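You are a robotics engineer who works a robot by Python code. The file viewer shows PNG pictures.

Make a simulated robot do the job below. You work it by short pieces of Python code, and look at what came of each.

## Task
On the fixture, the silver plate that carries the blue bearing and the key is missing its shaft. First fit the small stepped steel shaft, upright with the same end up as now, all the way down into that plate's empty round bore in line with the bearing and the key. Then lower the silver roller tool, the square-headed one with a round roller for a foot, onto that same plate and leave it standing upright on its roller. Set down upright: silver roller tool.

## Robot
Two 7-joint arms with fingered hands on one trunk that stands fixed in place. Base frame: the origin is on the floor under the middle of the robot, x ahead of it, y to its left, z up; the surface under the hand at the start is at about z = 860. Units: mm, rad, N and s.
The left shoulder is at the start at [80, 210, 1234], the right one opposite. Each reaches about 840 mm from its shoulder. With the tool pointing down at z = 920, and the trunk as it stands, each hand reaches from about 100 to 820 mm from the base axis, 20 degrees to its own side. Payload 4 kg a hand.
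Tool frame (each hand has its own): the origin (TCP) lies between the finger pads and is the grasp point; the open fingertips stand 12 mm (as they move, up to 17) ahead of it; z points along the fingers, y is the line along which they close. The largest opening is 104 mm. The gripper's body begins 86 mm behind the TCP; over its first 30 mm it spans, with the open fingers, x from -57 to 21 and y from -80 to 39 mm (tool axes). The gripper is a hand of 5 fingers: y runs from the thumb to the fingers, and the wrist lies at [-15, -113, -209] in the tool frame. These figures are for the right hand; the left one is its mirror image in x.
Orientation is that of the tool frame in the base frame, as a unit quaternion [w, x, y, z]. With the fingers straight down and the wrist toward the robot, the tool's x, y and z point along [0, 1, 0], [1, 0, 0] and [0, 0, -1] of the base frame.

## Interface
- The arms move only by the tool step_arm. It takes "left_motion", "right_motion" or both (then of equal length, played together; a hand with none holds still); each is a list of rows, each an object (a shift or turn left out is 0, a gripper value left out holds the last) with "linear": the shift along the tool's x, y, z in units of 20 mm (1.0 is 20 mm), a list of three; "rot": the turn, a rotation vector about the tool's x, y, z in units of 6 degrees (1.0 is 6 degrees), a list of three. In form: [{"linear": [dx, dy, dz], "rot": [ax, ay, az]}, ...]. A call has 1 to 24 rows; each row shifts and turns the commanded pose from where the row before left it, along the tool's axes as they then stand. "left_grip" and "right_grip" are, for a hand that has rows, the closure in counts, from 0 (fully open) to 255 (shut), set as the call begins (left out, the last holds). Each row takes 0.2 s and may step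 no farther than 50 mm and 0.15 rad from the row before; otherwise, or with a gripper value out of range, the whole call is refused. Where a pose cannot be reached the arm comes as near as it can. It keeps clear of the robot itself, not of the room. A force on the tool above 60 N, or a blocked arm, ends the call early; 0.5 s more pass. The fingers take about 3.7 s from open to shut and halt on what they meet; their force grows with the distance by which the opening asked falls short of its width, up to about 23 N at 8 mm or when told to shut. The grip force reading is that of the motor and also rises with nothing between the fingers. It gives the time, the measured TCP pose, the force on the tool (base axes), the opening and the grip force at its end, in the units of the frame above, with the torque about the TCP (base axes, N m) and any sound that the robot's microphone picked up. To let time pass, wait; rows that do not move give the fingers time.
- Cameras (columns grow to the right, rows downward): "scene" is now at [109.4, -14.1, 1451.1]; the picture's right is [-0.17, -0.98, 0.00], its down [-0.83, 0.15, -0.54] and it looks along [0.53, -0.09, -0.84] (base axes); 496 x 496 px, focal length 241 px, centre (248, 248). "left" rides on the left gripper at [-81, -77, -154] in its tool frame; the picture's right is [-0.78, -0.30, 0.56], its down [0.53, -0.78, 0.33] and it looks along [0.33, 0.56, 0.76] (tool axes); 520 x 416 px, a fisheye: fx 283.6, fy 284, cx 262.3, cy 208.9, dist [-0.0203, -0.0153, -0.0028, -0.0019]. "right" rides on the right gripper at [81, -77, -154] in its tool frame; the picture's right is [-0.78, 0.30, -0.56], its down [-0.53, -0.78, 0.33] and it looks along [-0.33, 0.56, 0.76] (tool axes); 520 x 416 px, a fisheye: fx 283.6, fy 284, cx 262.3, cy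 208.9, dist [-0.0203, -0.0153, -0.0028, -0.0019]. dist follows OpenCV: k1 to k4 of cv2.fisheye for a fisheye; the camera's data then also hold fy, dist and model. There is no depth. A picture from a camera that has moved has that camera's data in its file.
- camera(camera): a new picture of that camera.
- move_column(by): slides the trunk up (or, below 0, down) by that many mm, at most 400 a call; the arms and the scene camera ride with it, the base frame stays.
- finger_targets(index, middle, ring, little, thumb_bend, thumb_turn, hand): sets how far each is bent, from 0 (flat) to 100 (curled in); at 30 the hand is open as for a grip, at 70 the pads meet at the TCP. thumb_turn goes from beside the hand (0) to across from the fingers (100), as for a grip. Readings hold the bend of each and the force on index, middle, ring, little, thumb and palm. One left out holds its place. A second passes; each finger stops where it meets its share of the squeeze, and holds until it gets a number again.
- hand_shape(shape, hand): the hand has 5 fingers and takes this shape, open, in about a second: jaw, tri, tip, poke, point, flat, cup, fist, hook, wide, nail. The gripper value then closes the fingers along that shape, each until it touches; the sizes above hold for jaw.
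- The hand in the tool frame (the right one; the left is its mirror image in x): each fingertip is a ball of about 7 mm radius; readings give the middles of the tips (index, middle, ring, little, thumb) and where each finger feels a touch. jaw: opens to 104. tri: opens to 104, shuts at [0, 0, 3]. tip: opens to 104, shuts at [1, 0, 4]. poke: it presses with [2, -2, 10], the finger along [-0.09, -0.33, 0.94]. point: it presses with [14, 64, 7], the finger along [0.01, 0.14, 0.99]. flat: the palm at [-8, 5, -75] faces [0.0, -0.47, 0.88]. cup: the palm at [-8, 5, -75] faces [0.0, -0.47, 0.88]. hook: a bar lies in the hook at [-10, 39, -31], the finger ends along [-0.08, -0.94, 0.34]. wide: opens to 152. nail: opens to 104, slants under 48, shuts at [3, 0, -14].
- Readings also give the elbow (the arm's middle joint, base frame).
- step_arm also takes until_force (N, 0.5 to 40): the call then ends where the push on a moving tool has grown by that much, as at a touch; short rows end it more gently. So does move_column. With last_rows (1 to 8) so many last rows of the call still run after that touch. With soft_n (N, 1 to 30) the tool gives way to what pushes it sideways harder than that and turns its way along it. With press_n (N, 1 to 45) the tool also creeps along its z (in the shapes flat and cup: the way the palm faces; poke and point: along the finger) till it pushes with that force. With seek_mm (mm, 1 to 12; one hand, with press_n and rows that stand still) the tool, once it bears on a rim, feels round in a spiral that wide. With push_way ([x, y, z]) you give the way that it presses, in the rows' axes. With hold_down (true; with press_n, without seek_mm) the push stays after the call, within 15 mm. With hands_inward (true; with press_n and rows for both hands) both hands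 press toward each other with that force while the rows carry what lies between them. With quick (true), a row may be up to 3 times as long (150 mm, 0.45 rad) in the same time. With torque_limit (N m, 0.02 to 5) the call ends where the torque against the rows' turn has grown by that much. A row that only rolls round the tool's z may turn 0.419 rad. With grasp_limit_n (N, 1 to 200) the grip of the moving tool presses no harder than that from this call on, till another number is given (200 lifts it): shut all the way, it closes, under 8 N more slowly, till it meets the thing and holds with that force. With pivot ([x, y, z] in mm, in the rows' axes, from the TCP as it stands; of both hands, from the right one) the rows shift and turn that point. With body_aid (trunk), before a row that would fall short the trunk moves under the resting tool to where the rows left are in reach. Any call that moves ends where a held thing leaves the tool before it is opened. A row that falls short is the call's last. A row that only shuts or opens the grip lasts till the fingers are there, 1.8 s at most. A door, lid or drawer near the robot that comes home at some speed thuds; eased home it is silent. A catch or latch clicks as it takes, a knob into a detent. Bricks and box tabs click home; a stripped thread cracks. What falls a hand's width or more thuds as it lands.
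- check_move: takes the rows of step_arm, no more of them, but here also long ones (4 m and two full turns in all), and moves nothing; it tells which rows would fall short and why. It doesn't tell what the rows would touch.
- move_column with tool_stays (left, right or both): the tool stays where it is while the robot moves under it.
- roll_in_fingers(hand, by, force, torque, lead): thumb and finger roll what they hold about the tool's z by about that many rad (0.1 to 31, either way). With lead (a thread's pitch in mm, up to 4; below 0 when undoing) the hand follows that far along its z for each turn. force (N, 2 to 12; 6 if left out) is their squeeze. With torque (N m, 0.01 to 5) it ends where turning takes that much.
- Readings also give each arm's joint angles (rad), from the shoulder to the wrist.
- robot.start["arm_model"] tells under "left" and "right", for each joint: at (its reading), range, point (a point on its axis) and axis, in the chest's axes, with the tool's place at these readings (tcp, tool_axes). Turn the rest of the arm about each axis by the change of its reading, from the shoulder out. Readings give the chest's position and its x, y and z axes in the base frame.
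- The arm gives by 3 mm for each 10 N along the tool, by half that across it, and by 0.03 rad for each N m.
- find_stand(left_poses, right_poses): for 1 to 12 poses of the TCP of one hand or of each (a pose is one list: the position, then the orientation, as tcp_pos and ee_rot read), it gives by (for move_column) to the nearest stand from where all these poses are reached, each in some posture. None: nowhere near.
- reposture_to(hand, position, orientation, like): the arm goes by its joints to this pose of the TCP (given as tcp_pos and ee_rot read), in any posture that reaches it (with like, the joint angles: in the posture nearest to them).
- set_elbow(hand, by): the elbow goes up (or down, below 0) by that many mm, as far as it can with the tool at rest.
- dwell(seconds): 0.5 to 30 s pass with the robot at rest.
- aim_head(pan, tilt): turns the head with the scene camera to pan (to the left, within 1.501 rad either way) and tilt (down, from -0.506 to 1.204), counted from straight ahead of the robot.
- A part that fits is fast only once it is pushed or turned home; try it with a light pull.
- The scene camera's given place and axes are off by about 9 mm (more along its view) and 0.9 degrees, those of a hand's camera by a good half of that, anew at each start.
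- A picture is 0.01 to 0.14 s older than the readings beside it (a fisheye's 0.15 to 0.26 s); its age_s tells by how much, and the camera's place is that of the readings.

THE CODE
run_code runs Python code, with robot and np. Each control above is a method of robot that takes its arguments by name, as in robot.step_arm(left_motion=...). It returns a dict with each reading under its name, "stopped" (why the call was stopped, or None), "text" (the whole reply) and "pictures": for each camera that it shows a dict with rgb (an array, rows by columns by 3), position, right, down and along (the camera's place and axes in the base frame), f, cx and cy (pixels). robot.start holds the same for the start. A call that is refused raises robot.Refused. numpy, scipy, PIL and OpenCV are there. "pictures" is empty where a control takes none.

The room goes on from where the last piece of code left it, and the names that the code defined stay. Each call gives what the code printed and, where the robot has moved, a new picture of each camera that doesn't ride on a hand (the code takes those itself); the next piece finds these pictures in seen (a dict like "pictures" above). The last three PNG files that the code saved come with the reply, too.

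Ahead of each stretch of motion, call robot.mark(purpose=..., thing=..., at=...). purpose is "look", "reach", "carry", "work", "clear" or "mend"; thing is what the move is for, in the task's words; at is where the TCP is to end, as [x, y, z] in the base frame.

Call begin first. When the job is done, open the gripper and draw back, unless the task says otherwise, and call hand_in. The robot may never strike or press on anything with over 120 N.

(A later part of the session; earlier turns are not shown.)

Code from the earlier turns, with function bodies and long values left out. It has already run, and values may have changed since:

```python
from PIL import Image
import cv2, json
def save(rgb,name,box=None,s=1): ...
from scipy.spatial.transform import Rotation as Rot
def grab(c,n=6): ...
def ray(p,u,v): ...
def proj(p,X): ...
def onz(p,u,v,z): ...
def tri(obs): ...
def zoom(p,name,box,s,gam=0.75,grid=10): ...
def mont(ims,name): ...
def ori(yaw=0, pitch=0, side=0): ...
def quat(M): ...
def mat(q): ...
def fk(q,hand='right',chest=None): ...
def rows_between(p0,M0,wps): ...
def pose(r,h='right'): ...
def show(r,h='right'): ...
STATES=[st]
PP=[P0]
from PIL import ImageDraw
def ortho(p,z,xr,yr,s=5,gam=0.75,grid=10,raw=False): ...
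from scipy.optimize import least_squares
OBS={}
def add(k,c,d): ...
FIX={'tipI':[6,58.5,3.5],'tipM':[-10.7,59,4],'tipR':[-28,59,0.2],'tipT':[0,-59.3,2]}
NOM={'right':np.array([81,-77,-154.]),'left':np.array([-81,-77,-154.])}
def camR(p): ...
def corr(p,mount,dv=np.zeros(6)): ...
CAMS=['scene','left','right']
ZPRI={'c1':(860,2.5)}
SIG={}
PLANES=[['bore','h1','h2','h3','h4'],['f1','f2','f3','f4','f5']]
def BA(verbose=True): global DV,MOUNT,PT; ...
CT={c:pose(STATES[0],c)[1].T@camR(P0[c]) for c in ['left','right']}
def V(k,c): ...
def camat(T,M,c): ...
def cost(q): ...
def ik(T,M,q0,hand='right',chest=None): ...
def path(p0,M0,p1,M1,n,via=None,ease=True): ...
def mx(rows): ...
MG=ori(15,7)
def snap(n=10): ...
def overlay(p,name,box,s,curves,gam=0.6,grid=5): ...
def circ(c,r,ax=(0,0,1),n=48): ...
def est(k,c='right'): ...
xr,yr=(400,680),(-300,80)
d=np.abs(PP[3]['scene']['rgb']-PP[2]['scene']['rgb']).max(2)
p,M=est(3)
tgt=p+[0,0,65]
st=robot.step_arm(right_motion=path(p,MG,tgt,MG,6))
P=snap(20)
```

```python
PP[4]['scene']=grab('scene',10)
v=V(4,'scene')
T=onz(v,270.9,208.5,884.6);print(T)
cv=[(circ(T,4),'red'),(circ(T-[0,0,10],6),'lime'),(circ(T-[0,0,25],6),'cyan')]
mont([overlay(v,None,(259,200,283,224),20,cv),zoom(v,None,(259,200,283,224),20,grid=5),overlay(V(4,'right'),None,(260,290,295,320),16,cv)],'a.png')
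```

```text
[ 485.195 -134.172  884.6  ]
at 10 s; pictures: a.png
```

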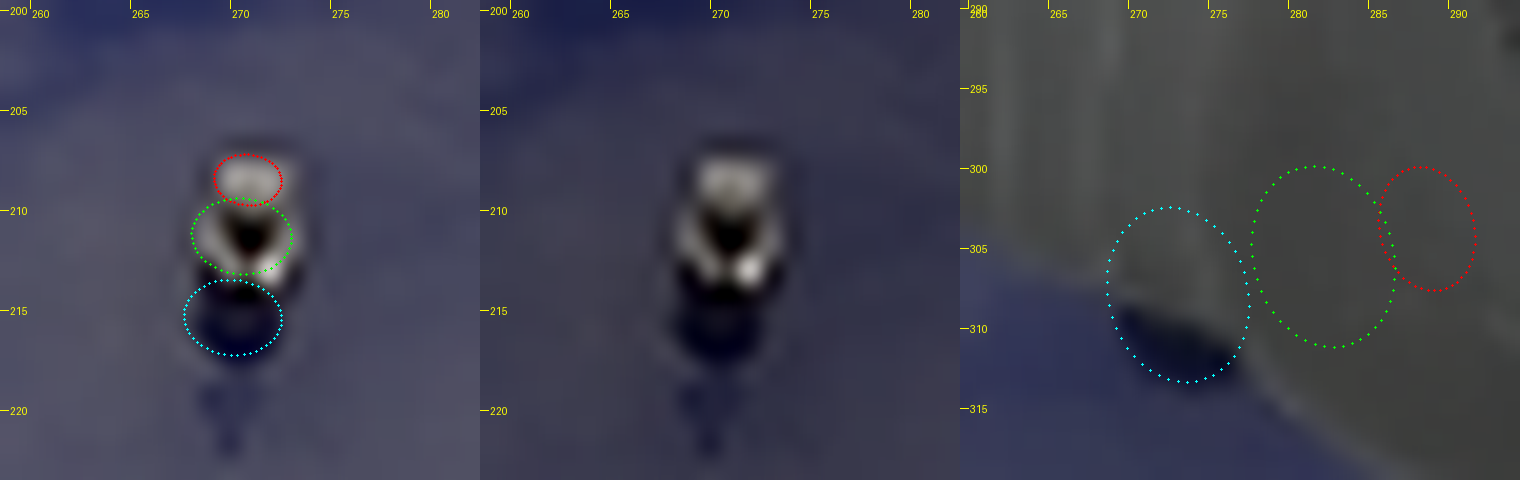

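```python
SH=np.array([485.1,-134.4,884.6])
p,M=est(4);print(p)
PIN=np.array([0.4,-0.5,3.6])
tgt=SH-[0,0,3.5]-MG@PIN;print(tgt)
robot.mark(purpose='reach',thing='small stepped steel shaft',at=[float(x) for x in tgt])
a=tgt+[0,0,20]
rows=path(p,MG,a,MG,7,via=[a+[0,0,40],a+[0,0,18]])+path(a,MG,tgt,MG,4,ease=False)
st=robot.step_arm(right_motion=rows)
show(st);P=snap(20)
v=V(5,'right');T=SH;p,M=est(5);print(p,M.T@(T-p))
cv=[(circ(T,4),'red'),(circ(T-[0,0,10],6),'lime'),(circ(T-[0,0,25],6),'cyan')]
overlay(v,'a.png',(225,230,285,290),16,cv)
zoom(v,'b.png',(225,230,285,290),16,gam=0.6,grid=5)
```

```text
[454.572 -60.589 950.183]
[ 485.259 -134.771  884.734]
t 12.7 stopped None
  tcp_pos [487.4, -136.0, 884.2]
  ee_rot [0.037, 0.607, 0.793, 0.048]
  ft_force [0.0, 0.1, 0.5]
  wrist_torque [0.03, 0.0, 0.02]
  grip_width 21.5
  grasp_force 0.0
  bend [62.0, 93.0, 95.0, 96.0, 62.0, 100.0]
  finger forces [0.0, 0.0, 0.1, 0.0, 0.0, 0.0]
  fingertips [[0.5, 17.1, 3.4], [-8.6, -4.2, -47.1], [-24.6, -6.8, -55.2], [-36.8, -8.3, -60.4], [-0.3, -17.5, 3.6]]
  joint angles [0.888, 0.934, -1.304, 2.047, 0.604, -1.422, 0.6]
  elbow [217.4, -406.4, 930.4]
  chest [3.4, 0.1, 1114.4]
view 5
[ 487.346 -135.477  883.509] [ 1.621 -1.745 -1.311]
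at 13 s; pictures: scene, a.png, b.png
```

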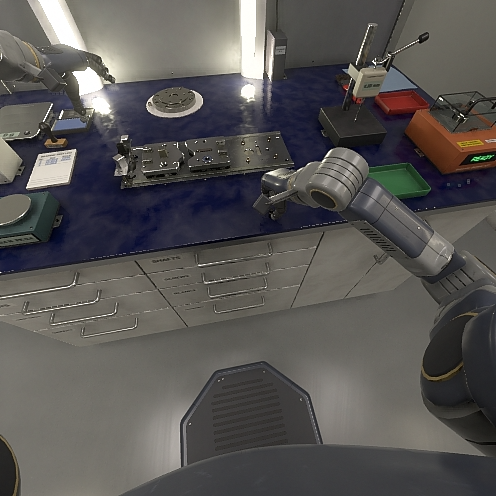

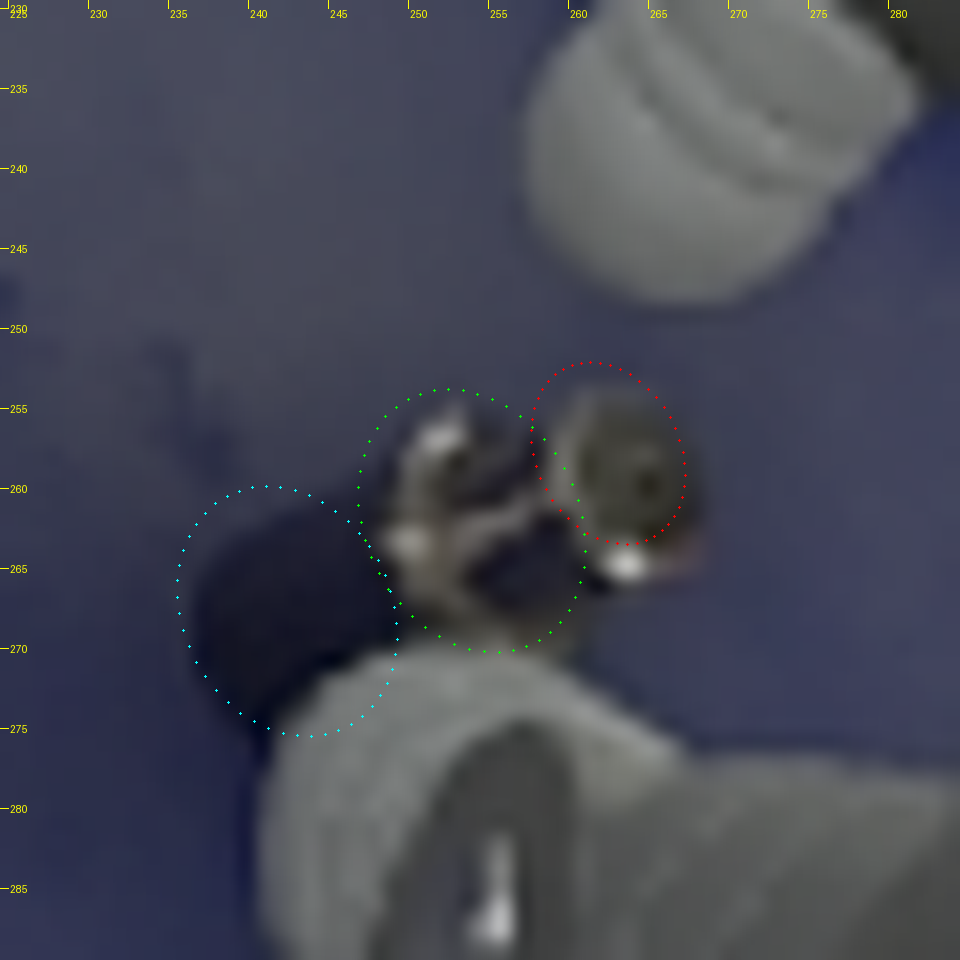

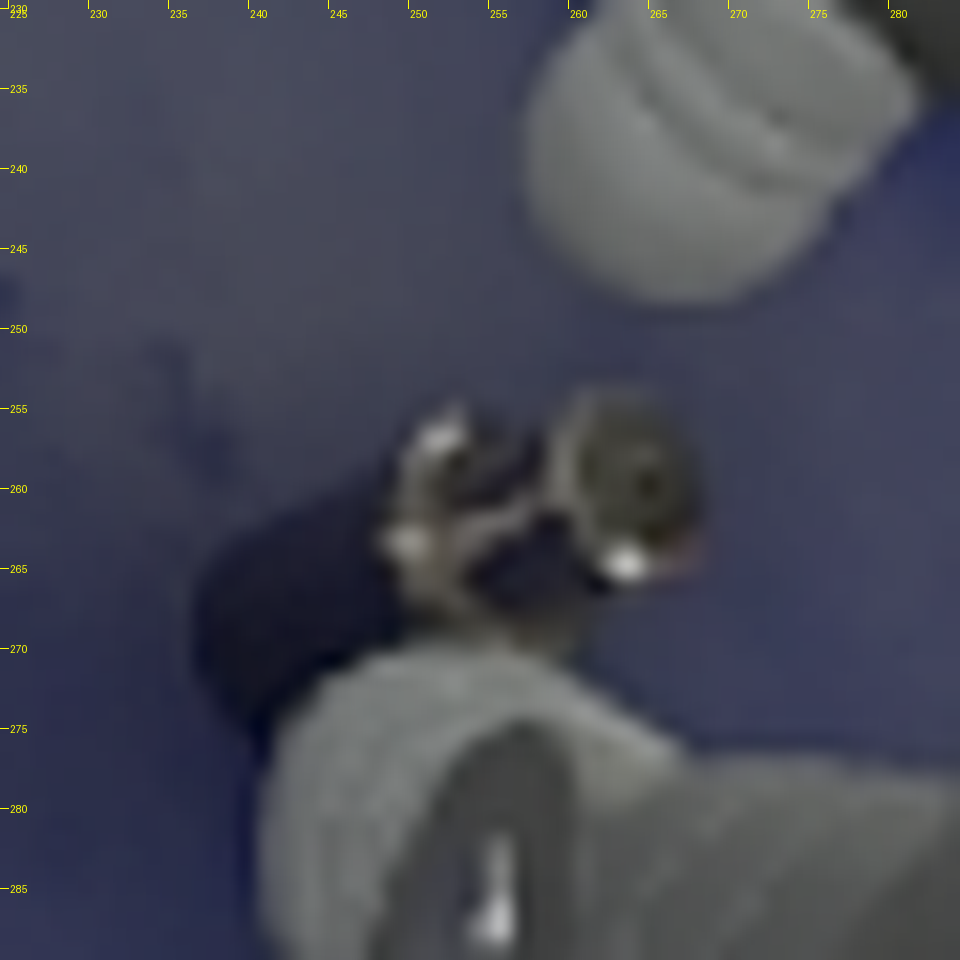

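```python
def crops(k,c,names,h=9,s=16,gam=0.75):
    v=V(k,c);ims=[]
    for n in names:
        u,w=proj(v,PT[n])[0]
        if not(0<u<520 and 0<w<416): continue
        r={'bore':6,'bearing':13}.get(n,3)
        hh=h
        im=overlay(v,None,(int(u)-hh,int(w)-hh,int(u)+hh,int(w)+hh),s,[(circ(PT[n],r,n=16),'red')],gam=gam)
        ImageDraw.Draw(im).text((40,im.height-14),f'{k} {n} {u:.1f},{w:.1f}',fill='cyan');ims.append(im)
    return ims
def grid(rows,name):
    W=max(sum(i.width for i in r) for r in rows);H=sum(max(i.height for i in r) for r in rows)
    m=Image.new('RGB',(W,H));y=0
    for r in rows:
        x=0
        for i in r: m.paste(i,(x,y));x+=i.width
        y+=max(i.height for i in r)
    m.save(name)
grid([crops(k,'right',['bearing','bore','h1','h2'],11,14) for k in [3,4,5]],'a.png')
v=V(5,'right');M=camR(PP[5]['right'])@CT['right'].T;p=PP[5]['right']['position']-M@NOM['right']
print(p)
for z in [883,884,885,886]:
    print(z,M.T@(onz(v,263.6,259.5,z)-p))
print(proj(v,[p+M@np.array(t) for t in [[0.4,16.8,3.6],[-0.1,-17.6,3.5],PIN]]))
```

```text
[ 487.292 -134.955  882.818]
883 [-0.921 -1.609 -0.382]
884 [-0.348 -2.148 -1.455]
885 [ 0.225 -2.688 -2.528]
886 [ 0.799 -3.227 -3.601]
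[[266.642 237.508]
 [252.245 280.592]
 [259.352 258.294]]
at 13 s; pictures: a.png
```

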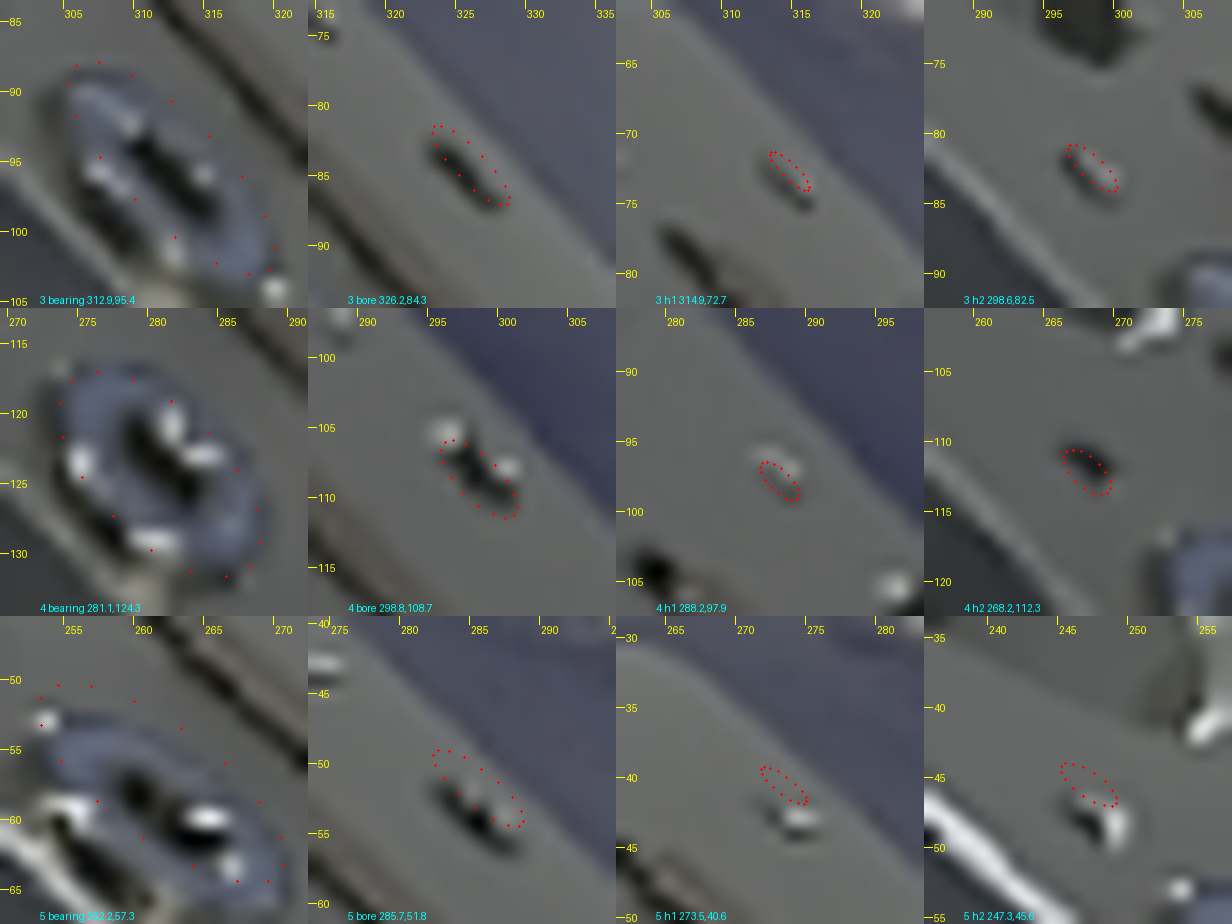

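```python
old=PP[5]['right']
new=grab('right',20)
print(old['position'],new['position'],old['age_s'],new['age_s'],old['sd'],new['sd'])
g=lambda p:p['rgb'][10:150,150:340].mean(2).astype(np.float32)
print(cv2.phaseCorrelate(g(old),g(new)))
r=robot.camera(camera='right');print(r['text'][:300],r.keys())
grid([crops(5,'right',['bearing','bore','h3','h4'],12,13),crops(5,'right',['f1','f3','f4','f5'],12,13)],'a.png')
save(new['rgb'],'r.png',None,2)
```

```text
[ 374.5  -81.4 1026.4] [ 374.5  -81.4 1026.4] 0.177 0.177 3.929780128187586 2.2341876482729823
((-0.004594659930020839, -0.0016741783157101509), 0.9995501133466691)
taken dict_keys(['stopped', 'text', 'taken', 'pictures'])
at 13 s; pictures: a.png, r.png
```

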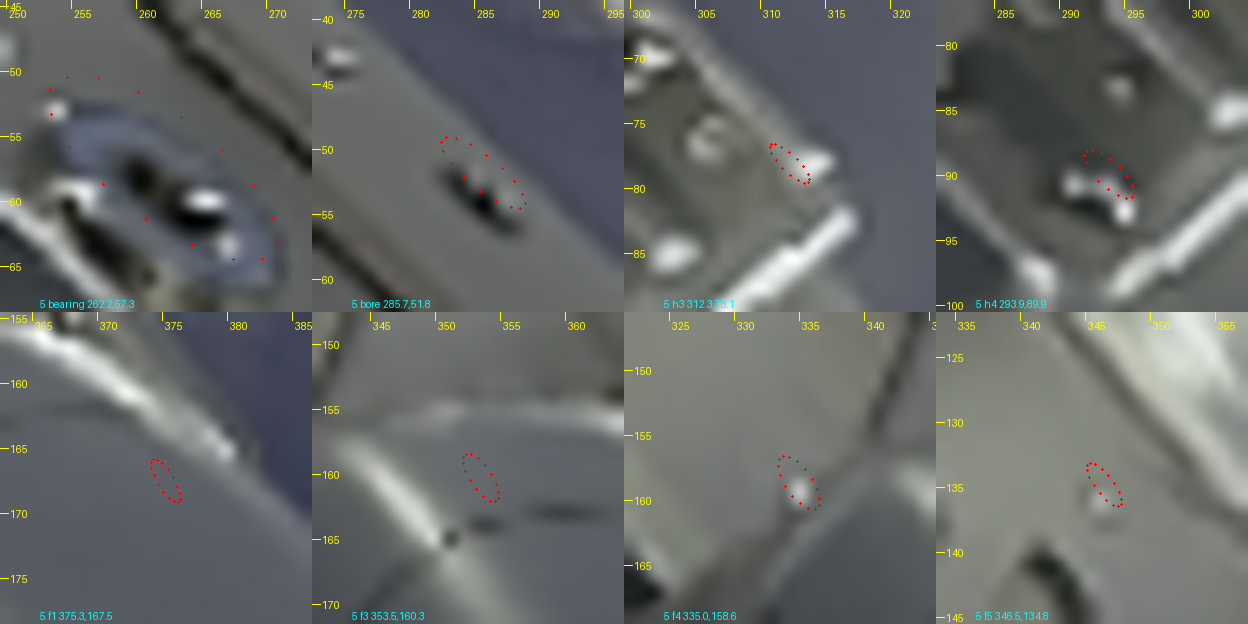

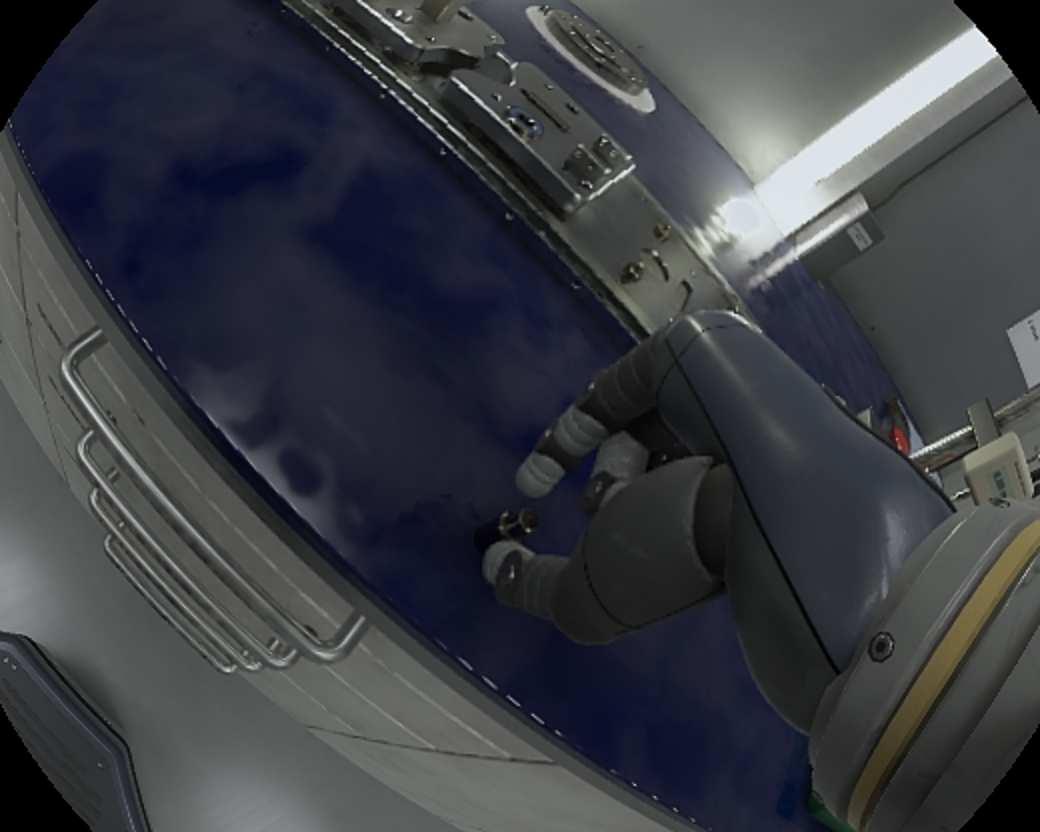

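```python
add(3,'right',dict(bearing=(312.3,96.2),bore=(325.8,84.8),h1=(314.6,73.3),h2=(298.3,83)))
add(4,'right',dict(bearing=(281.1,123.3),bore=(298.5,107.7),h1=(288.1,97.2),h2=(268.1,111.8)))
add(5,'right',dict(bearing=(262.4,59.6),bore=(285.6,53.6),h1=(274,42.7),h2=(247.8,48.1),h4=(293.4,91.3),sh2=(263.6,259.5),tipI5=(267,238.6),tipT5=(251.8,281.2)))
add(4,'scene',dict(sh2=(271,208.5),bore=(204,140.6),bearing=(206.7,158.4)))
FIX['tipI5']=[0.4,16.8,3.7];FIX['tipT5']=[-0.1,-17.6,3.5]
PLANES.append(['shafttop','sh2'])
import inspect
def BA(verbose=True,sp=0.9,sr=0.0015):
    global MOUNT,DV,PT
    views=sorted({(k,c) for k,c,n in OBS});names=sorted({n for k,c,n in OBS if n not in FIX})
    X0=[PT[n] if n in PT else tri([(V(k,c),*uv) for (k,c,m),uv in OBS.items() if m==n])[0] for n in names]
    def un(x):
        return {c:x[6*i:6*i+6] for i,c in enumerate(CAMS)},{v:x[18+6*i:24+6*i] for i,v in enumerate(views)},{n:x[18+6*len(views)+3*i:][:3] for i,n in enumerate(names)}
    byv={v:[(n,uv) for (k,c,n),uv in OBS.items() if (k,c)==v] for v in views}
    def res(x,det=False):
        mo,dv,pt=un(x);r=[];D={}
        for (k,c) in views:
            q=corr(PP[k][c],mo[c],dv[(k,c)])
            if c!='scene':
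                p,M=pose(STATES[k],c); M=Rot.from_rotvec(dv[(k,c)][3:]).as_matrix()@camR(PP[k][c])@CT[c].T
                tcp=PP[k][c]['position']+dv[(k,c)][:3]-M@NOM[c]
                r+=list((tcp-p)/sp)
            Xs=[tcp+M@np.array(FIX[n]) if n in FIX else pt[n] for n,uv in byv[(k,c)]]
            E=proj(q,Xs)-np.array([uv for n,uv in byv[(k,c)]])
            for (n,uv),e in zip(byv[(k,c)],E):
                D[(k,c,n)]=e; r+=list(e/SIG.get((k,c,n),1.0 if n in FIX else 0.3))
            r+=list(dv[(k,c)][:3]/sp)+list(dv[(k,c)][3:]/sr)
        for c in CAMS:
            f=1 if c=='scene' else .55
            r+=list(mo[c][:3]/(np.array([4,4,7])*f))+list(mo[c][3:]/(0.009*f))
        for n,(z,s) in ZPRI.items(): r.append((pt[n][2]-z)/s)
        for pl in PLANES:
            zz=np.array([pt[n][2] for n in pl]); r+=list((zz-zz.mean())/0.2)
        return D if det else np.array(r)
    x0=np.concatenate([*[MOUNT[c] for c in CAMS],*[DV.get(v,np.zeros(6)) for v in views],np.ravel(X0)])
    s=least_squares(res,x0,x_scale='jac',loss='soft_l1',f_scale=2,max_nfev=20)
    MOUNT,DV,PT=un(s.x); sd=un(np.sqrt(np.diag(np.linalg.inv(s.jac.T@s.jac))))
    if verbose:
        print('cost',s.cost,len(s.fun))
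        for c in CAMS: print(c,MOUNT[c][:3],np.degrees(MOUNT[c][3:]),'sd',sd[0][c][:3],np.degrees(sd[0][c][3:]))
        for n in names: print(n,PT[n].round(1),sd[2][n].round(1))
        for k,e in res(s.x,True).items():
            if np.linalg.norm(e)>0.8: print('res',k,e)
ZPRI={'shafttop':(885,2.5)}
BA()
for k in range(6): print(k,est(k)[0],STATES[k]['right_tcp_pos'],DV[(k,'right')])
p,M=est(5);print(M.T@(PT['sh2']-p),M.T@(PT['sh2']-[0,0,3.8]-p))
```

```text
cost 102.34518986782874 382
scene [-1.191  3.615 14.195] [ 0.021 -0.047  0.598] sd [1.915 1.97  2.293] [0.186 0.172 0.157]
left [ 2.46  -6.246 -1.067] [-0.07  -0.2   -0.601] sd [1.313 1.115 1.306] [0.134 0.146 0.146]
right [-0.757  0.526 -4.422] [-0.307  0.112 -0.087] sd [0.482 0.683 1.117] [0.162 0.115 0.122]
bearing [688.7  -2.1 894.6] [1.1 0.8 1. ]
bore [774.5  -1.9 891.9] [1.2 1.  1.1]
c1 [ 641.9 -241.4  867.8] [1.2 0.9 1.6]
f1 [ 780.1 -226.1  871.3] [1.2 1.  1.3]
f2 [ 672.1 -225.5  871.4] [1.  0.8 1.3]
f3 [ 729.9 -181.9  871.4] [1.1 0.9 1.3]
f4 [ 687.9 -154.9  871.4] [1.  0.8 1.3]
f5 [ 773.1 -154.9  871.3] [1.2 1.  1.3]
h1 [774.2  23.3 891.9] [1.2 1.  1.1]
h2 [691.   23.  891.8] [1.1 0.8 1.1]
h3 [774.  -57.8 891.9] [1.1 1.  1.1]
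h4 [691.4 -57.4 892. ] [1.  0.8 1.1]
sh2 [ 486.  -135.3  884.8] [1.1 0.8 1.2]
shafttop [454.9 -58.3 884.8] [0.9 0.6 1.2]
tooltop [ 576.9 -188.9  907.6] [0.9 0.7 1.3]
res (0, 'right', 'h4') [ 0.956 -0.456]
res (0, 'scene', 'f5') [-0.791 -0.307]
res (1, 'right', 'tipR') [-0.413  0.725]
res (1, 'right', 'tipT') [1.04  0.327]
res (1, 'scene', 'h3') [ 0.836 -0.446]
res (2, 'right', 'h2') [0.799 0.071]
res (5, 'right', 'tipI5') [-0.459 -0.674]
0 [ 496.743 -291.356 1116.925] [496.6, -291.4, 1116.7] [-0.602 -0.641  0.191 -0.001  0.001  0.   ]
1 [ 495.742 -291.755  997.352] [495.5, -292.7, 998.0] [-0.17  -1.713 -0.179 -0.001  0.    -0.001]
2 [457.175 -54.433 931.432] [456.2, -55.7, 932.3] [-0.193 -0.655  0.572 -0.    -0.    -0.002]
3 [453.868 -59.89  884.593] [453.9, -60.2, 883.9] [ 0.409 -0.258  0.269 -0.    -0.001  0.   ]
4 [453.755 -61.139 949.258] [455.6, -61.1, 950.6] [ 0.44  -0.863 -0.402 -0.001  0.001 -0.001]
5 [ 487.234 -134.134  884.433] [487.4, -136.0, 884.2] [-0.334  0.504  1.516  0.001 -0.001  0.002]
[-0.77  -1.445 -0.513] [-0.776 -1.913  3.258]
at 13 s; pictures: none, as the robot has not moved
```

```python
def row(d=(0,0,0),r=(0,0,0)): return {'linear':[float(x)/20 for x in d],'rot':[float(x)/6 for x in r]}
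def extra(): print([l for l in st['text'].split('\n') if not l.startswith(('left_','trunk','chest','head','time')) and not any(l.startswith('right_'+k) for k in ['tcp_pos','ee_rot','ft_force:','wrist_torque','grip_width','grasp_force','bend','finger forces','fingertips','joint angles','elbow','shape'])])
robot.mark(purpose='reach',thing='small stepped steel shaft',at=[486,-135.5,884.4])
st=robot.step_arm(right_motion=[row((-1.0,-1.5,0))]+[row()]*5,right_grip=255,grasp_limit_n=7)
show(st);extra();P=snap(20)
mont([zoom(PP[5]['right'],None,(228,235,283,290),13,gam=0.55,grid=5),zoom(P['right'],None,(228,235,283,290),13,gam=0.55,grid=5)],'a.png')
```

```text
t 14.3 stopped None
  tcp_pos [486.6, -135.2, 885.6]
  ee_rot [0.037, 0.606, 0.793, 0.049]
  ft_force [-0.8, 0.1, 1.3]
  wrist_torque [-0.03, 0.02, 0.01]
  grip_width 8.0
  grasp_force 6.8
  bend [69.0, 97.0, 99.0, 100.0, 67.0, 100.0]
  finger forces [5.4, 0.0, 0.1, 0.0, 6.0, 0.0]
  fingertips [[1.3, 9.4, 3.0], [-8.7, -3.1, -53.8], [-24.8, -7.1, -60.5], [-34.9, -7.8, -67.2], [-0.1, -9.6, 1.5]]
  joint angles [0.895, 0.934, -1.302, 2.053, 0.609, -1.424, 0.595]
  elbow [215.9, -410.3, 932.1]
  chest [3.1, 0.1, 1114.5]
['right_mean force: [-0.35, 0.03, 0.68]', 'right_touch: [[0.9, 3.4, 4.5], -, -, -, [1.1, -5.7, 6.0]]', "right joints allow a turn about the tool's z of: [0.873, -3.665]"]
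view 6
at 14 s; pictures: scene, a.png
```

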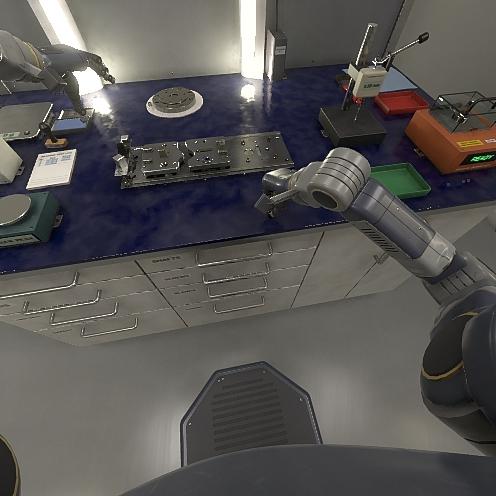

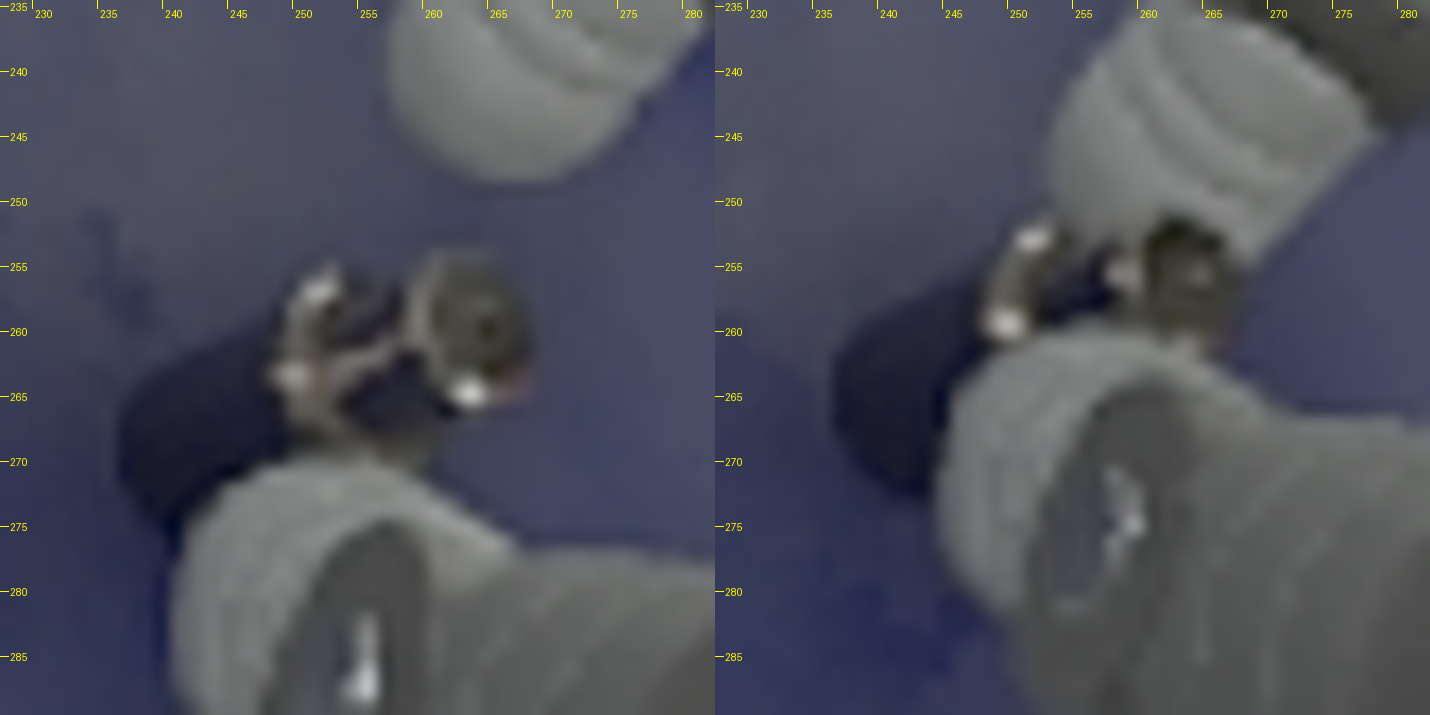

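```python
p=np.array([486,-135.4,884.6])
tgt=np.array([774.3,-2.3,937.])
a=p+[0,0,14]
rows=path(p,MG,a,MG,3,ease=False)+path(a,MG,tgt,MG,19,via=[a+[0,0,75],[600,-70,965],tgt+[-25,-5,25]])
print(mx(rows),robot.check_move(right_motion=rows)['text'])
robot.mark(purpose='carry',thing='small stepped steel shaft',at=[774.3,-2.3,907.])
st=robot.step_arm(right_motion=rows,grasp_limit_n=11)
show(st);extra();P=snap(20)
mont([zoom(PP[6]['right'],None,(218,235,283,290),11,gam=0.55,grid=5),zoom(P['right'],None,(213,235,283,290),11,gam=0.7,grid=5)],'a.png')
save(P['right']['rgb'],'r.png',None,2)
zoom(P['left'],'l.png',(410,60,500,160),10,grid=5)
```

```text
(np.float64(29.71849388348897), np.float64(0.0)) every row is in reach
right fingertips at the last pose, as now bent (base frame): [[781.0, 1.0, 935.0], [766.0, -14.0, 990.0], [765.0, -31.0, 997.0], [766.0, -42.0, 1003.0], [763.0, -5.0, 934.0]]
t 19.7 stopped None
  tcp_pos [772.0, -2.7, 939.4]
  ee_rot [0.037, 0.607, 0.792, 0.049]
  ft_force [-0.2, -0.3, 0.3]
  wrist_torque [0.01, -0.03, 0.01]
  grip_width 6.0
  grasp_force 11.3
  bend [68.0, 100.0, 100.0, 100.0, 67.0, 100.0]
  finger forces [9.2, 0.1, 0.0, 0.0, 9.1, 0.0]
  fingertips [[1.1, 8.3, 4.3], [-9.1, -1.6, -58.1], [-24.4, -3.3, -64.3], [-36.1, -5.0, -70.9], [-0.1, -9.6, 1.5]]
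  joint angles [-0.103, 1.489, -0.97, 0.41, 0.829, -0.962, 0.218]
  elbow [379.8, -195.8, 1080.8]
  chest [3.8, 2.1, 1115.1]
['right_touch: [[0.9, 3.5, 3.6], -, -, -, [1.0, -4.4, 3.8]]', "right joints allow a turn about the tool's z of: [0.524, -0.349]"]
view 7
at 20 s; pictures: scene, a.png, r.png, l.png
```

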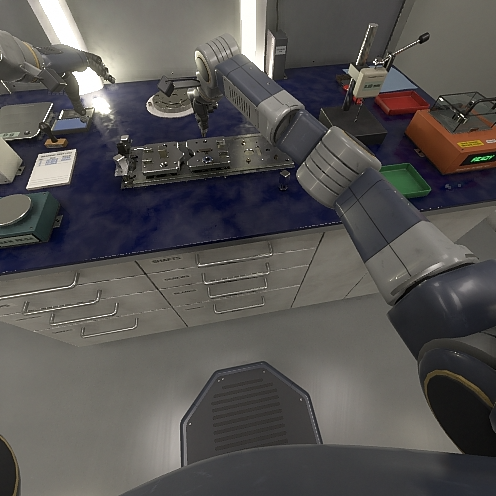

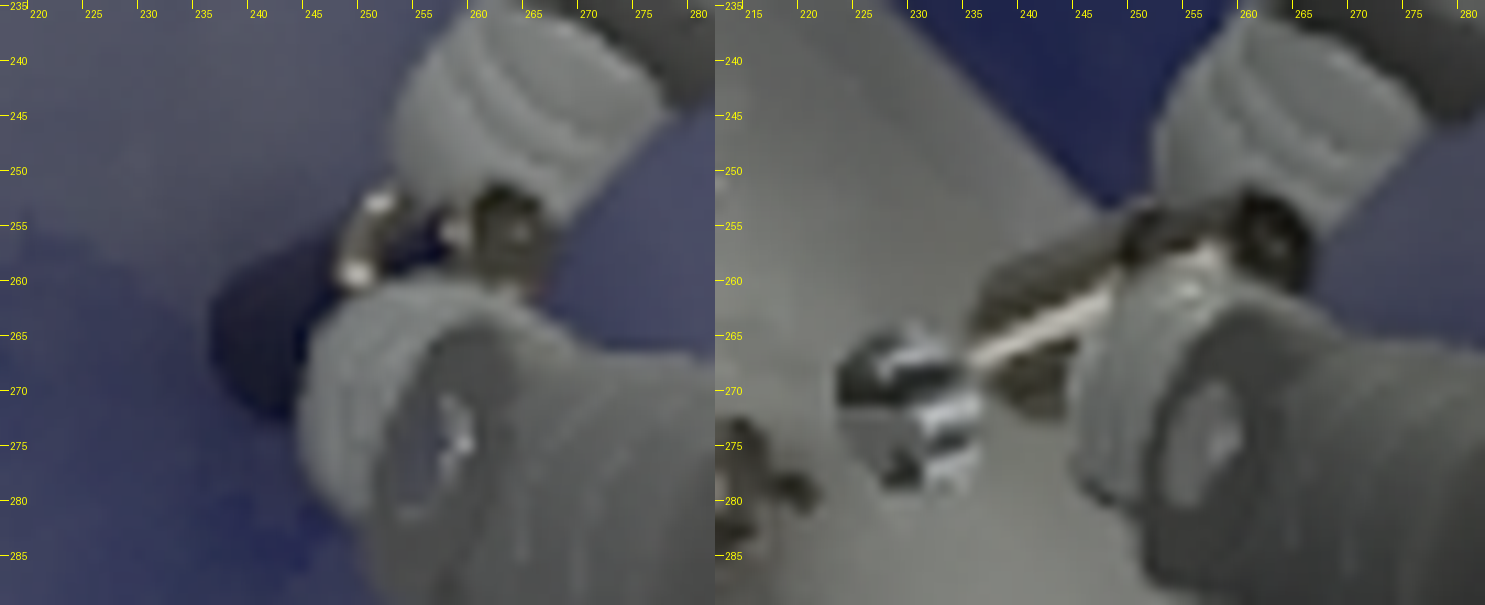

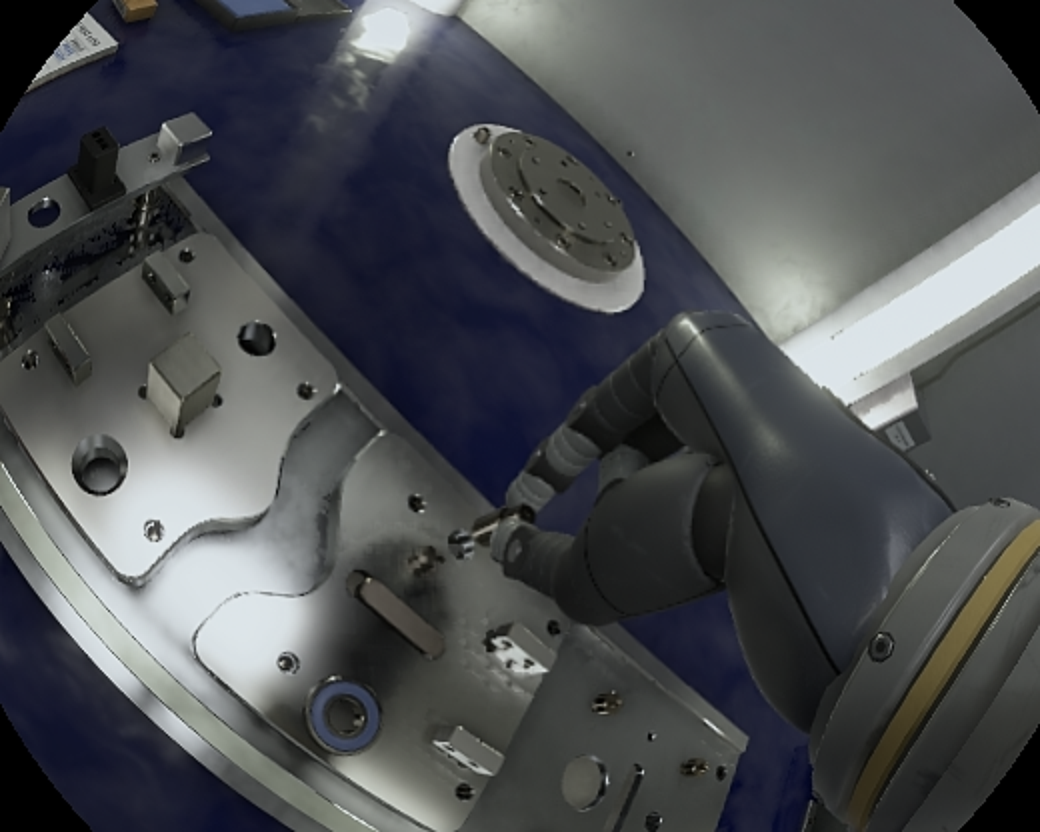

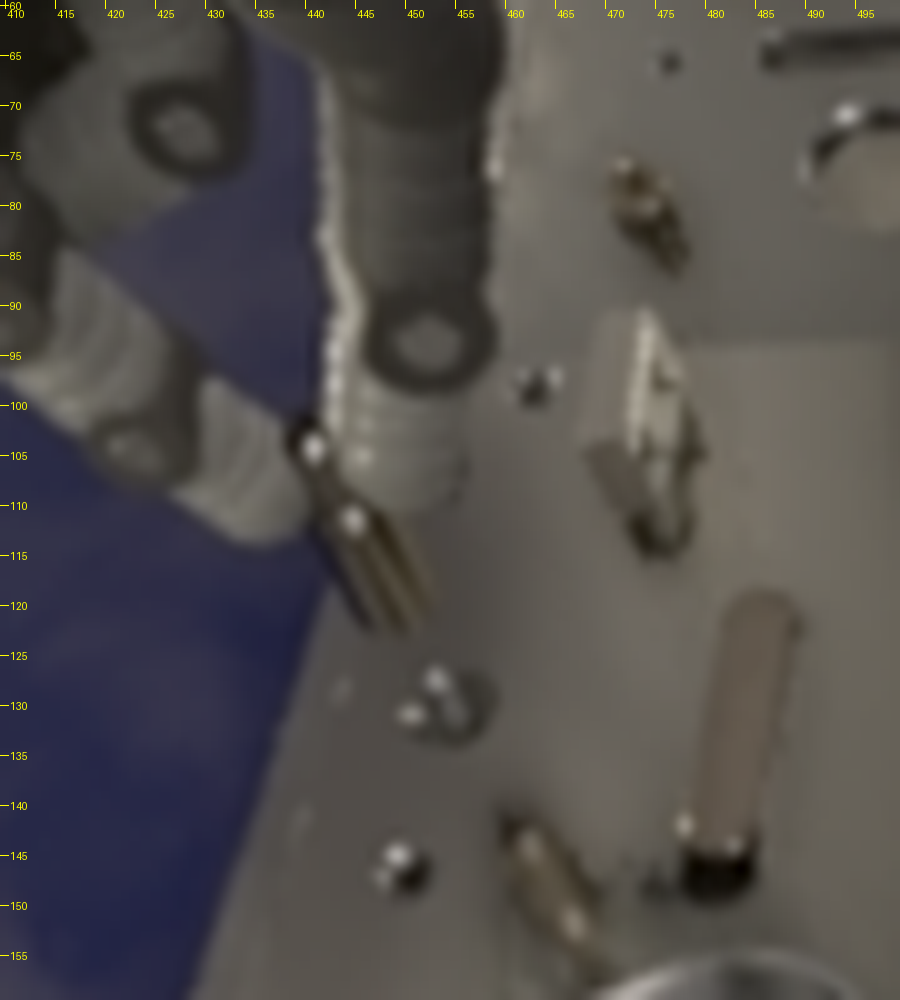

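```python
grid([crops(7,'right',['bore','h1','h2','h3','h4'],11,14),crops(7,'right',['f1','f3','f5'],11,14)+crops(7,'right',['bearing'],22,7),crops(7,'left',['bore','h1','h2','h3','h4'],8,19)],'a.png')
```

```text
at 20 s; pictures: a.png
```

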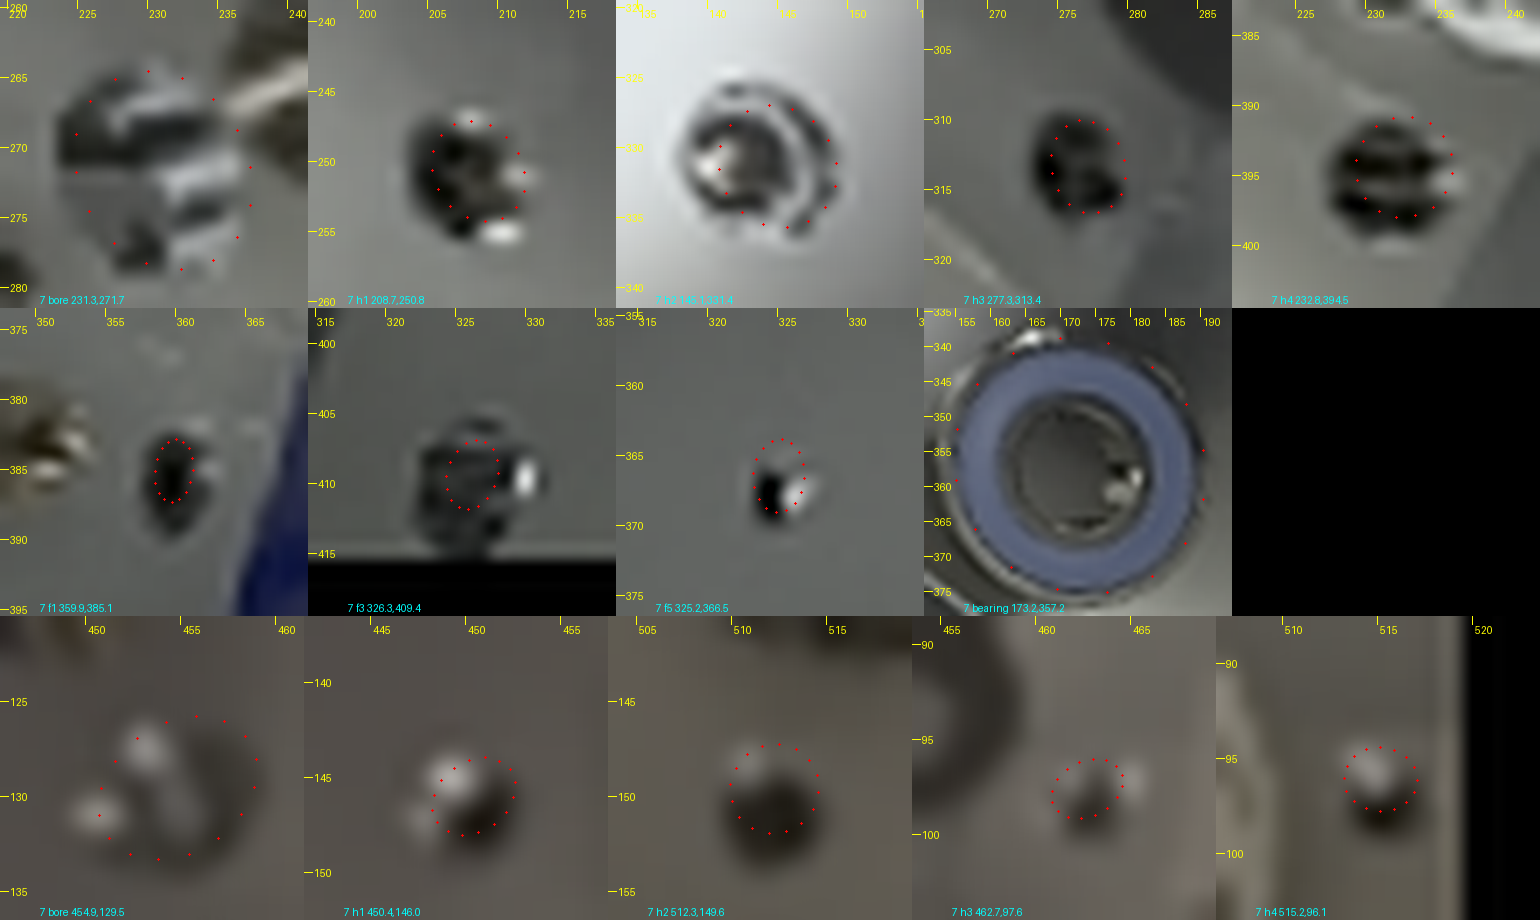

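```python
add(7,'right',dict(bore=(230.2,271.9),h1=(208.0,251.1),h2=(143.8,331),h3=(276.7,313.7),h4=(231.8,395.2),f1=(360.2,385.8),f3=(326.2,410.7),f5=(325.3,367.7),bearing=(172.2,357.3)))
add(7,'left',dict(bore=(454.5,130.2),h1=(449.7,146.3),h2=(512.1,150.6),h3=(462.9,98),h4=(515.2,96.7)))
BA()
p,M=est(7);print(p,np.degrees(Rot.from_matrix(MG.T@M).as_rotvec()))
vr,vl=V(7,'right'),V(7,'left')
print(tri([(vr,262.7,256.5),(vl,441,102)]))
T=p+M@np.array([0.5,-0.3,-0.5]);print(T)
def shaftcv(T,ax=(0,0,1),mirror=None):
    ax=np.array(ax,float);ax/=np.linalg.norm(ax)
    cv=[(circ(T,4,ax,32),'red'),(circ(T-10*ax,6,ax,32),'lime'),(circ(T-25*ax,6,ax,32),'cyan')]
    if mirror: cv+=[(c*[1,1,-1]+[0,0,2*mirror],col) for c,col in cv]
    return cv
cv=shaftcv(T,mirror=PT['bore'][2])+[(circ(PT['bore'],6.3),'yellow')]
mont([overlay(vr,None,(195,245,275,300),14,cv,gam=0.7),overlay(vl,None,(430,95,478,165),12,cv,gam=0.7)],'a.png')
```

```text
cost 110.84167956740379 428
scene [-1.314  4.053 13.872] [ 0.069 -0.03   0.561] sd [1.857 1.919 2.172] [0.179 0.165 0.135]
left [ 2.003 -5.96  -1.161] [-0.036 -0.148 -0.653] sd [1.151 0.964 1.177] [0.117 0.131 0.125]
right [-0.643  1.072 -4.126] [-0.168  0.085 -0.051] sd [0.454 0.492 1.052] [0.104 0.103 0.1  ]
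bearing [688.7  -2.1 895. ] [0.8 0.6 0.9]
bore [774.2  -1.7 892.4] [0.9 0.7 1. ]
c1 [ 641.6 -241.1  868.7] [1.1 0.8 1.5]
f1 [ 779.7 -225.7  872.4] [0.9 0.8 1.1]
f2 [ 671.7 -225.2  872.5] [0.8 0.7 1.1]
f3 [ 729.2 -181.7  872.4] [0.9 0.7 1.1]
f4 [ 687.5 -154.7  872.4] [0.9 0.7 1.1]
f5 [ 772.4 -154.8  872.4] [0.9 0.7 1.1]
h1 [774.1  23.3 892.4] [0.9 0.7 1. ]
h2 [691.1  23.2 892.2] [0.8 0.6 0.9]
h3 [773.8 -57.7 892.5] [0.9 0.7 1. ]
h4 [691.1 -57.3 892.5] [0.8 0.6 0.9]
sh2 [ 486.  -135.3  884.8] [1.1 0.7 1.2]
shafttop [455.  -58.3 884.8] [0.8 0.6 1.2]
tooltop [ 576.8 -188.9  908.1] [0.8 0.6 1.2]
res (0, 'right', 'h4') [ 0.891 -0.423]
res (0, 'scene', 'f5') [-0.756 -0.294]
res (1, 'right', 'tipR') [-0.349  0.725]
res (1, 'right', 'tipT') [0.976 0.458]
res (1, 'scene', 'h3') [ 0.849 -0.411]
res (5, 'right', 'tipI5') [-0.455 -0.7  ]
[771.906  -1.829 938.492] [-0.068 -0.073 -0.087]
(array([770.1,  -0.6, 940.3]), [0.6, 0.6])
[771.429  -1.439 938.95 ]
at 20 s; pictures: a.png
```

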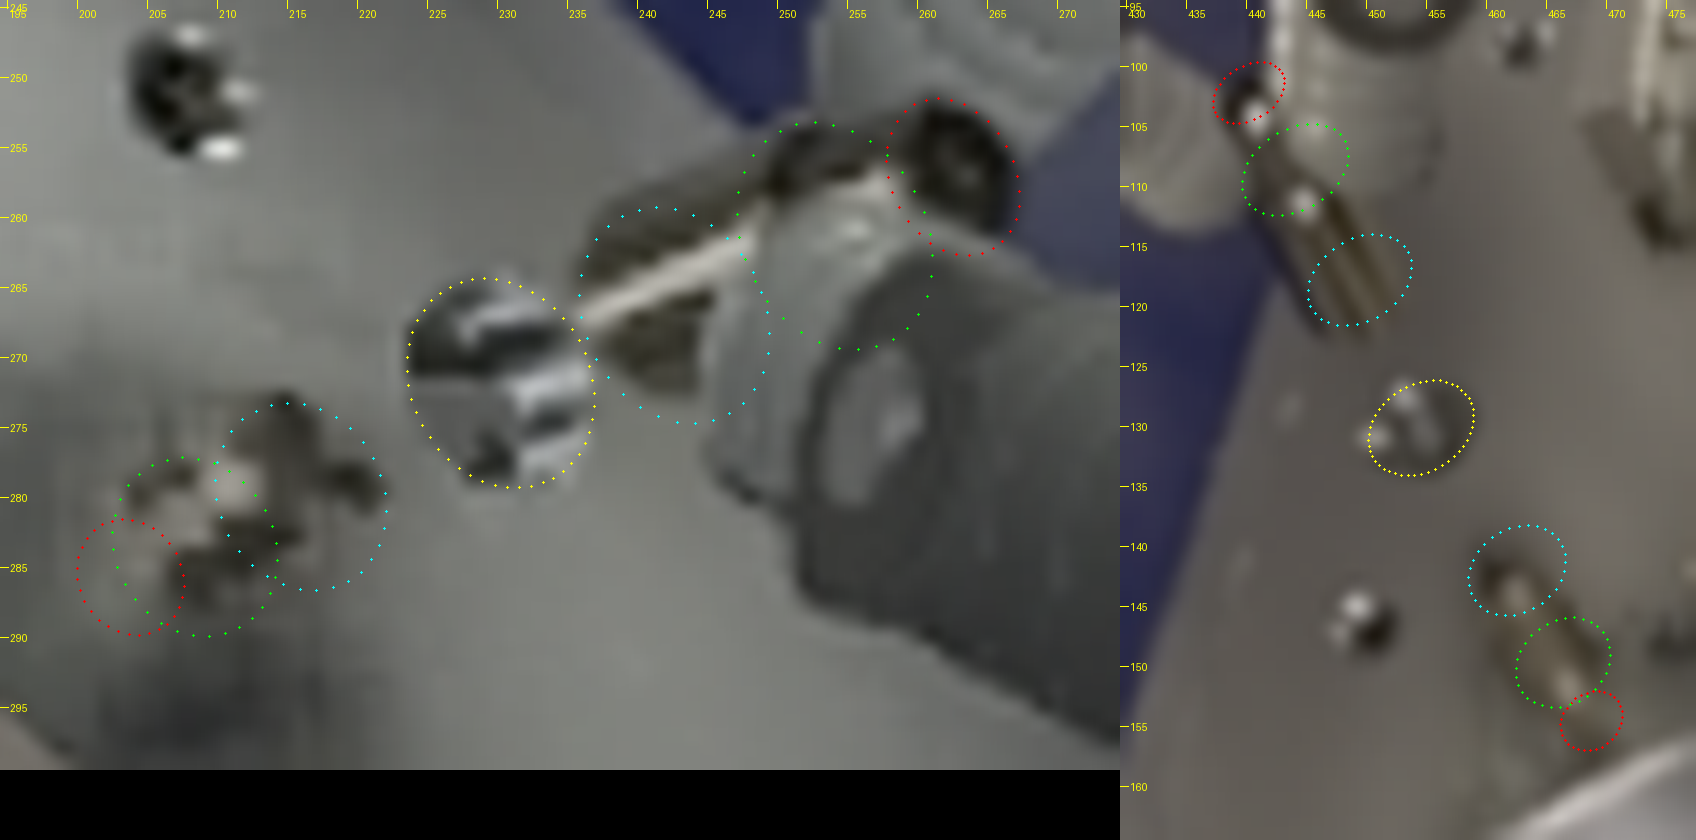

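```python
zp=PT['bore'][2]
def mir(X): return np.array([X[0],X[1],2*zp-X[2]])
def f(X): return np.concatenate([(proj(vr,X)[0]-[242.6,265.2])/.3,(proj(vr,mir(X))[0]-[215.8,279.2])/.5,(proj(vl,X)[0]-[448.4,119])/.5,(proj(vl,mir(X))[0]-[462.3,143.6])/1])
s=least_squares(f,T-[0,0,25]);Bt=s.x;print(Bt,s.fun,PT['bore']-Bt)
T2=onz(vr,262.7,256.5,Bt[2]+25);print(T2,T2-Bt,M.T@(Bt-p))
cv=shaftcv(T2,T2-Bt,mirror=zp)+[(circ(PT['bore'],6.3),'yellow')]
mont([overlay(vr,None,(195,245,275,300),14,cv,gam=0.7),overlay(vl,None,(430,95,478,165),12,cv,gam=0.7)],'a.png')
# upright side views through the bore axis
def side(v,C,w=22,z0=-55,z1=55,s=9,lo=None):
    d=C-v['position'];d[2]=0;d/=np.linalg.norm(d);e=np.array([d[1],-d[0],0])
    us=np.arange(-w,w,1/s);zs=np.arange(z1,z0,-1/s);U,Z=np.meshgrid(us,zs)
    uv=proj(v,C+U.ravel()[:,None]*e+Z.ravel()[:,None]*[0,0,1.]).reshape(*U.shape,2).astype(np.float32)
    a=cv2.remap(np.asarray(v['rgb'],np.float32),uv[...,0],uv[...,1],cv2.INTER_CUBIC)
    l,h=np.percentile(a,[0.5,99.5]);im=Image.fromarray((np.clip((a-l)/(h-l),0,1)**0.8*255).astype(np.uint8));dr=ImageDraw.Draw(im)
    for u in [-6,6]:
        for y in range(0,im.height,14): dr.line([(u+w)*s,y,(u+w)*s,y+3],fill='yellow')
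    for z in range(int(np.ceil(z0/10))*10,z1,10): dr.text((2,(z1-z)*s-5),str(z),fill='cyan');dr.line([22,(z1-z)*s,32,(z1-z)*s],fill='cyan')
    print('right of picture =',e);return im
mont([side(vr,PT['bore']),side(vl,PT['bore']),side(V(5,'right'),PT['sh2']-[0,0,46])],'b.png')
```

```text
[772.257  -0.444 914.218] [-0.151  0.206 -0.421 -1.207  0.488 -1.383 -0.345 -0.843] [  1.991  -1.292 -21.787]
[771.642  -1.129 939.218] [-0.615 -0.685 25.   ] [ 1.281 -2.293 24.174]
right of picture = [-0.411 -0.912  0.   ]
right of picture = [-0.796 -0.606  0.   ]
right of picture = [-0.428 -0.904  0.   ]
at 20 s; pictures: a.png, b.png
```

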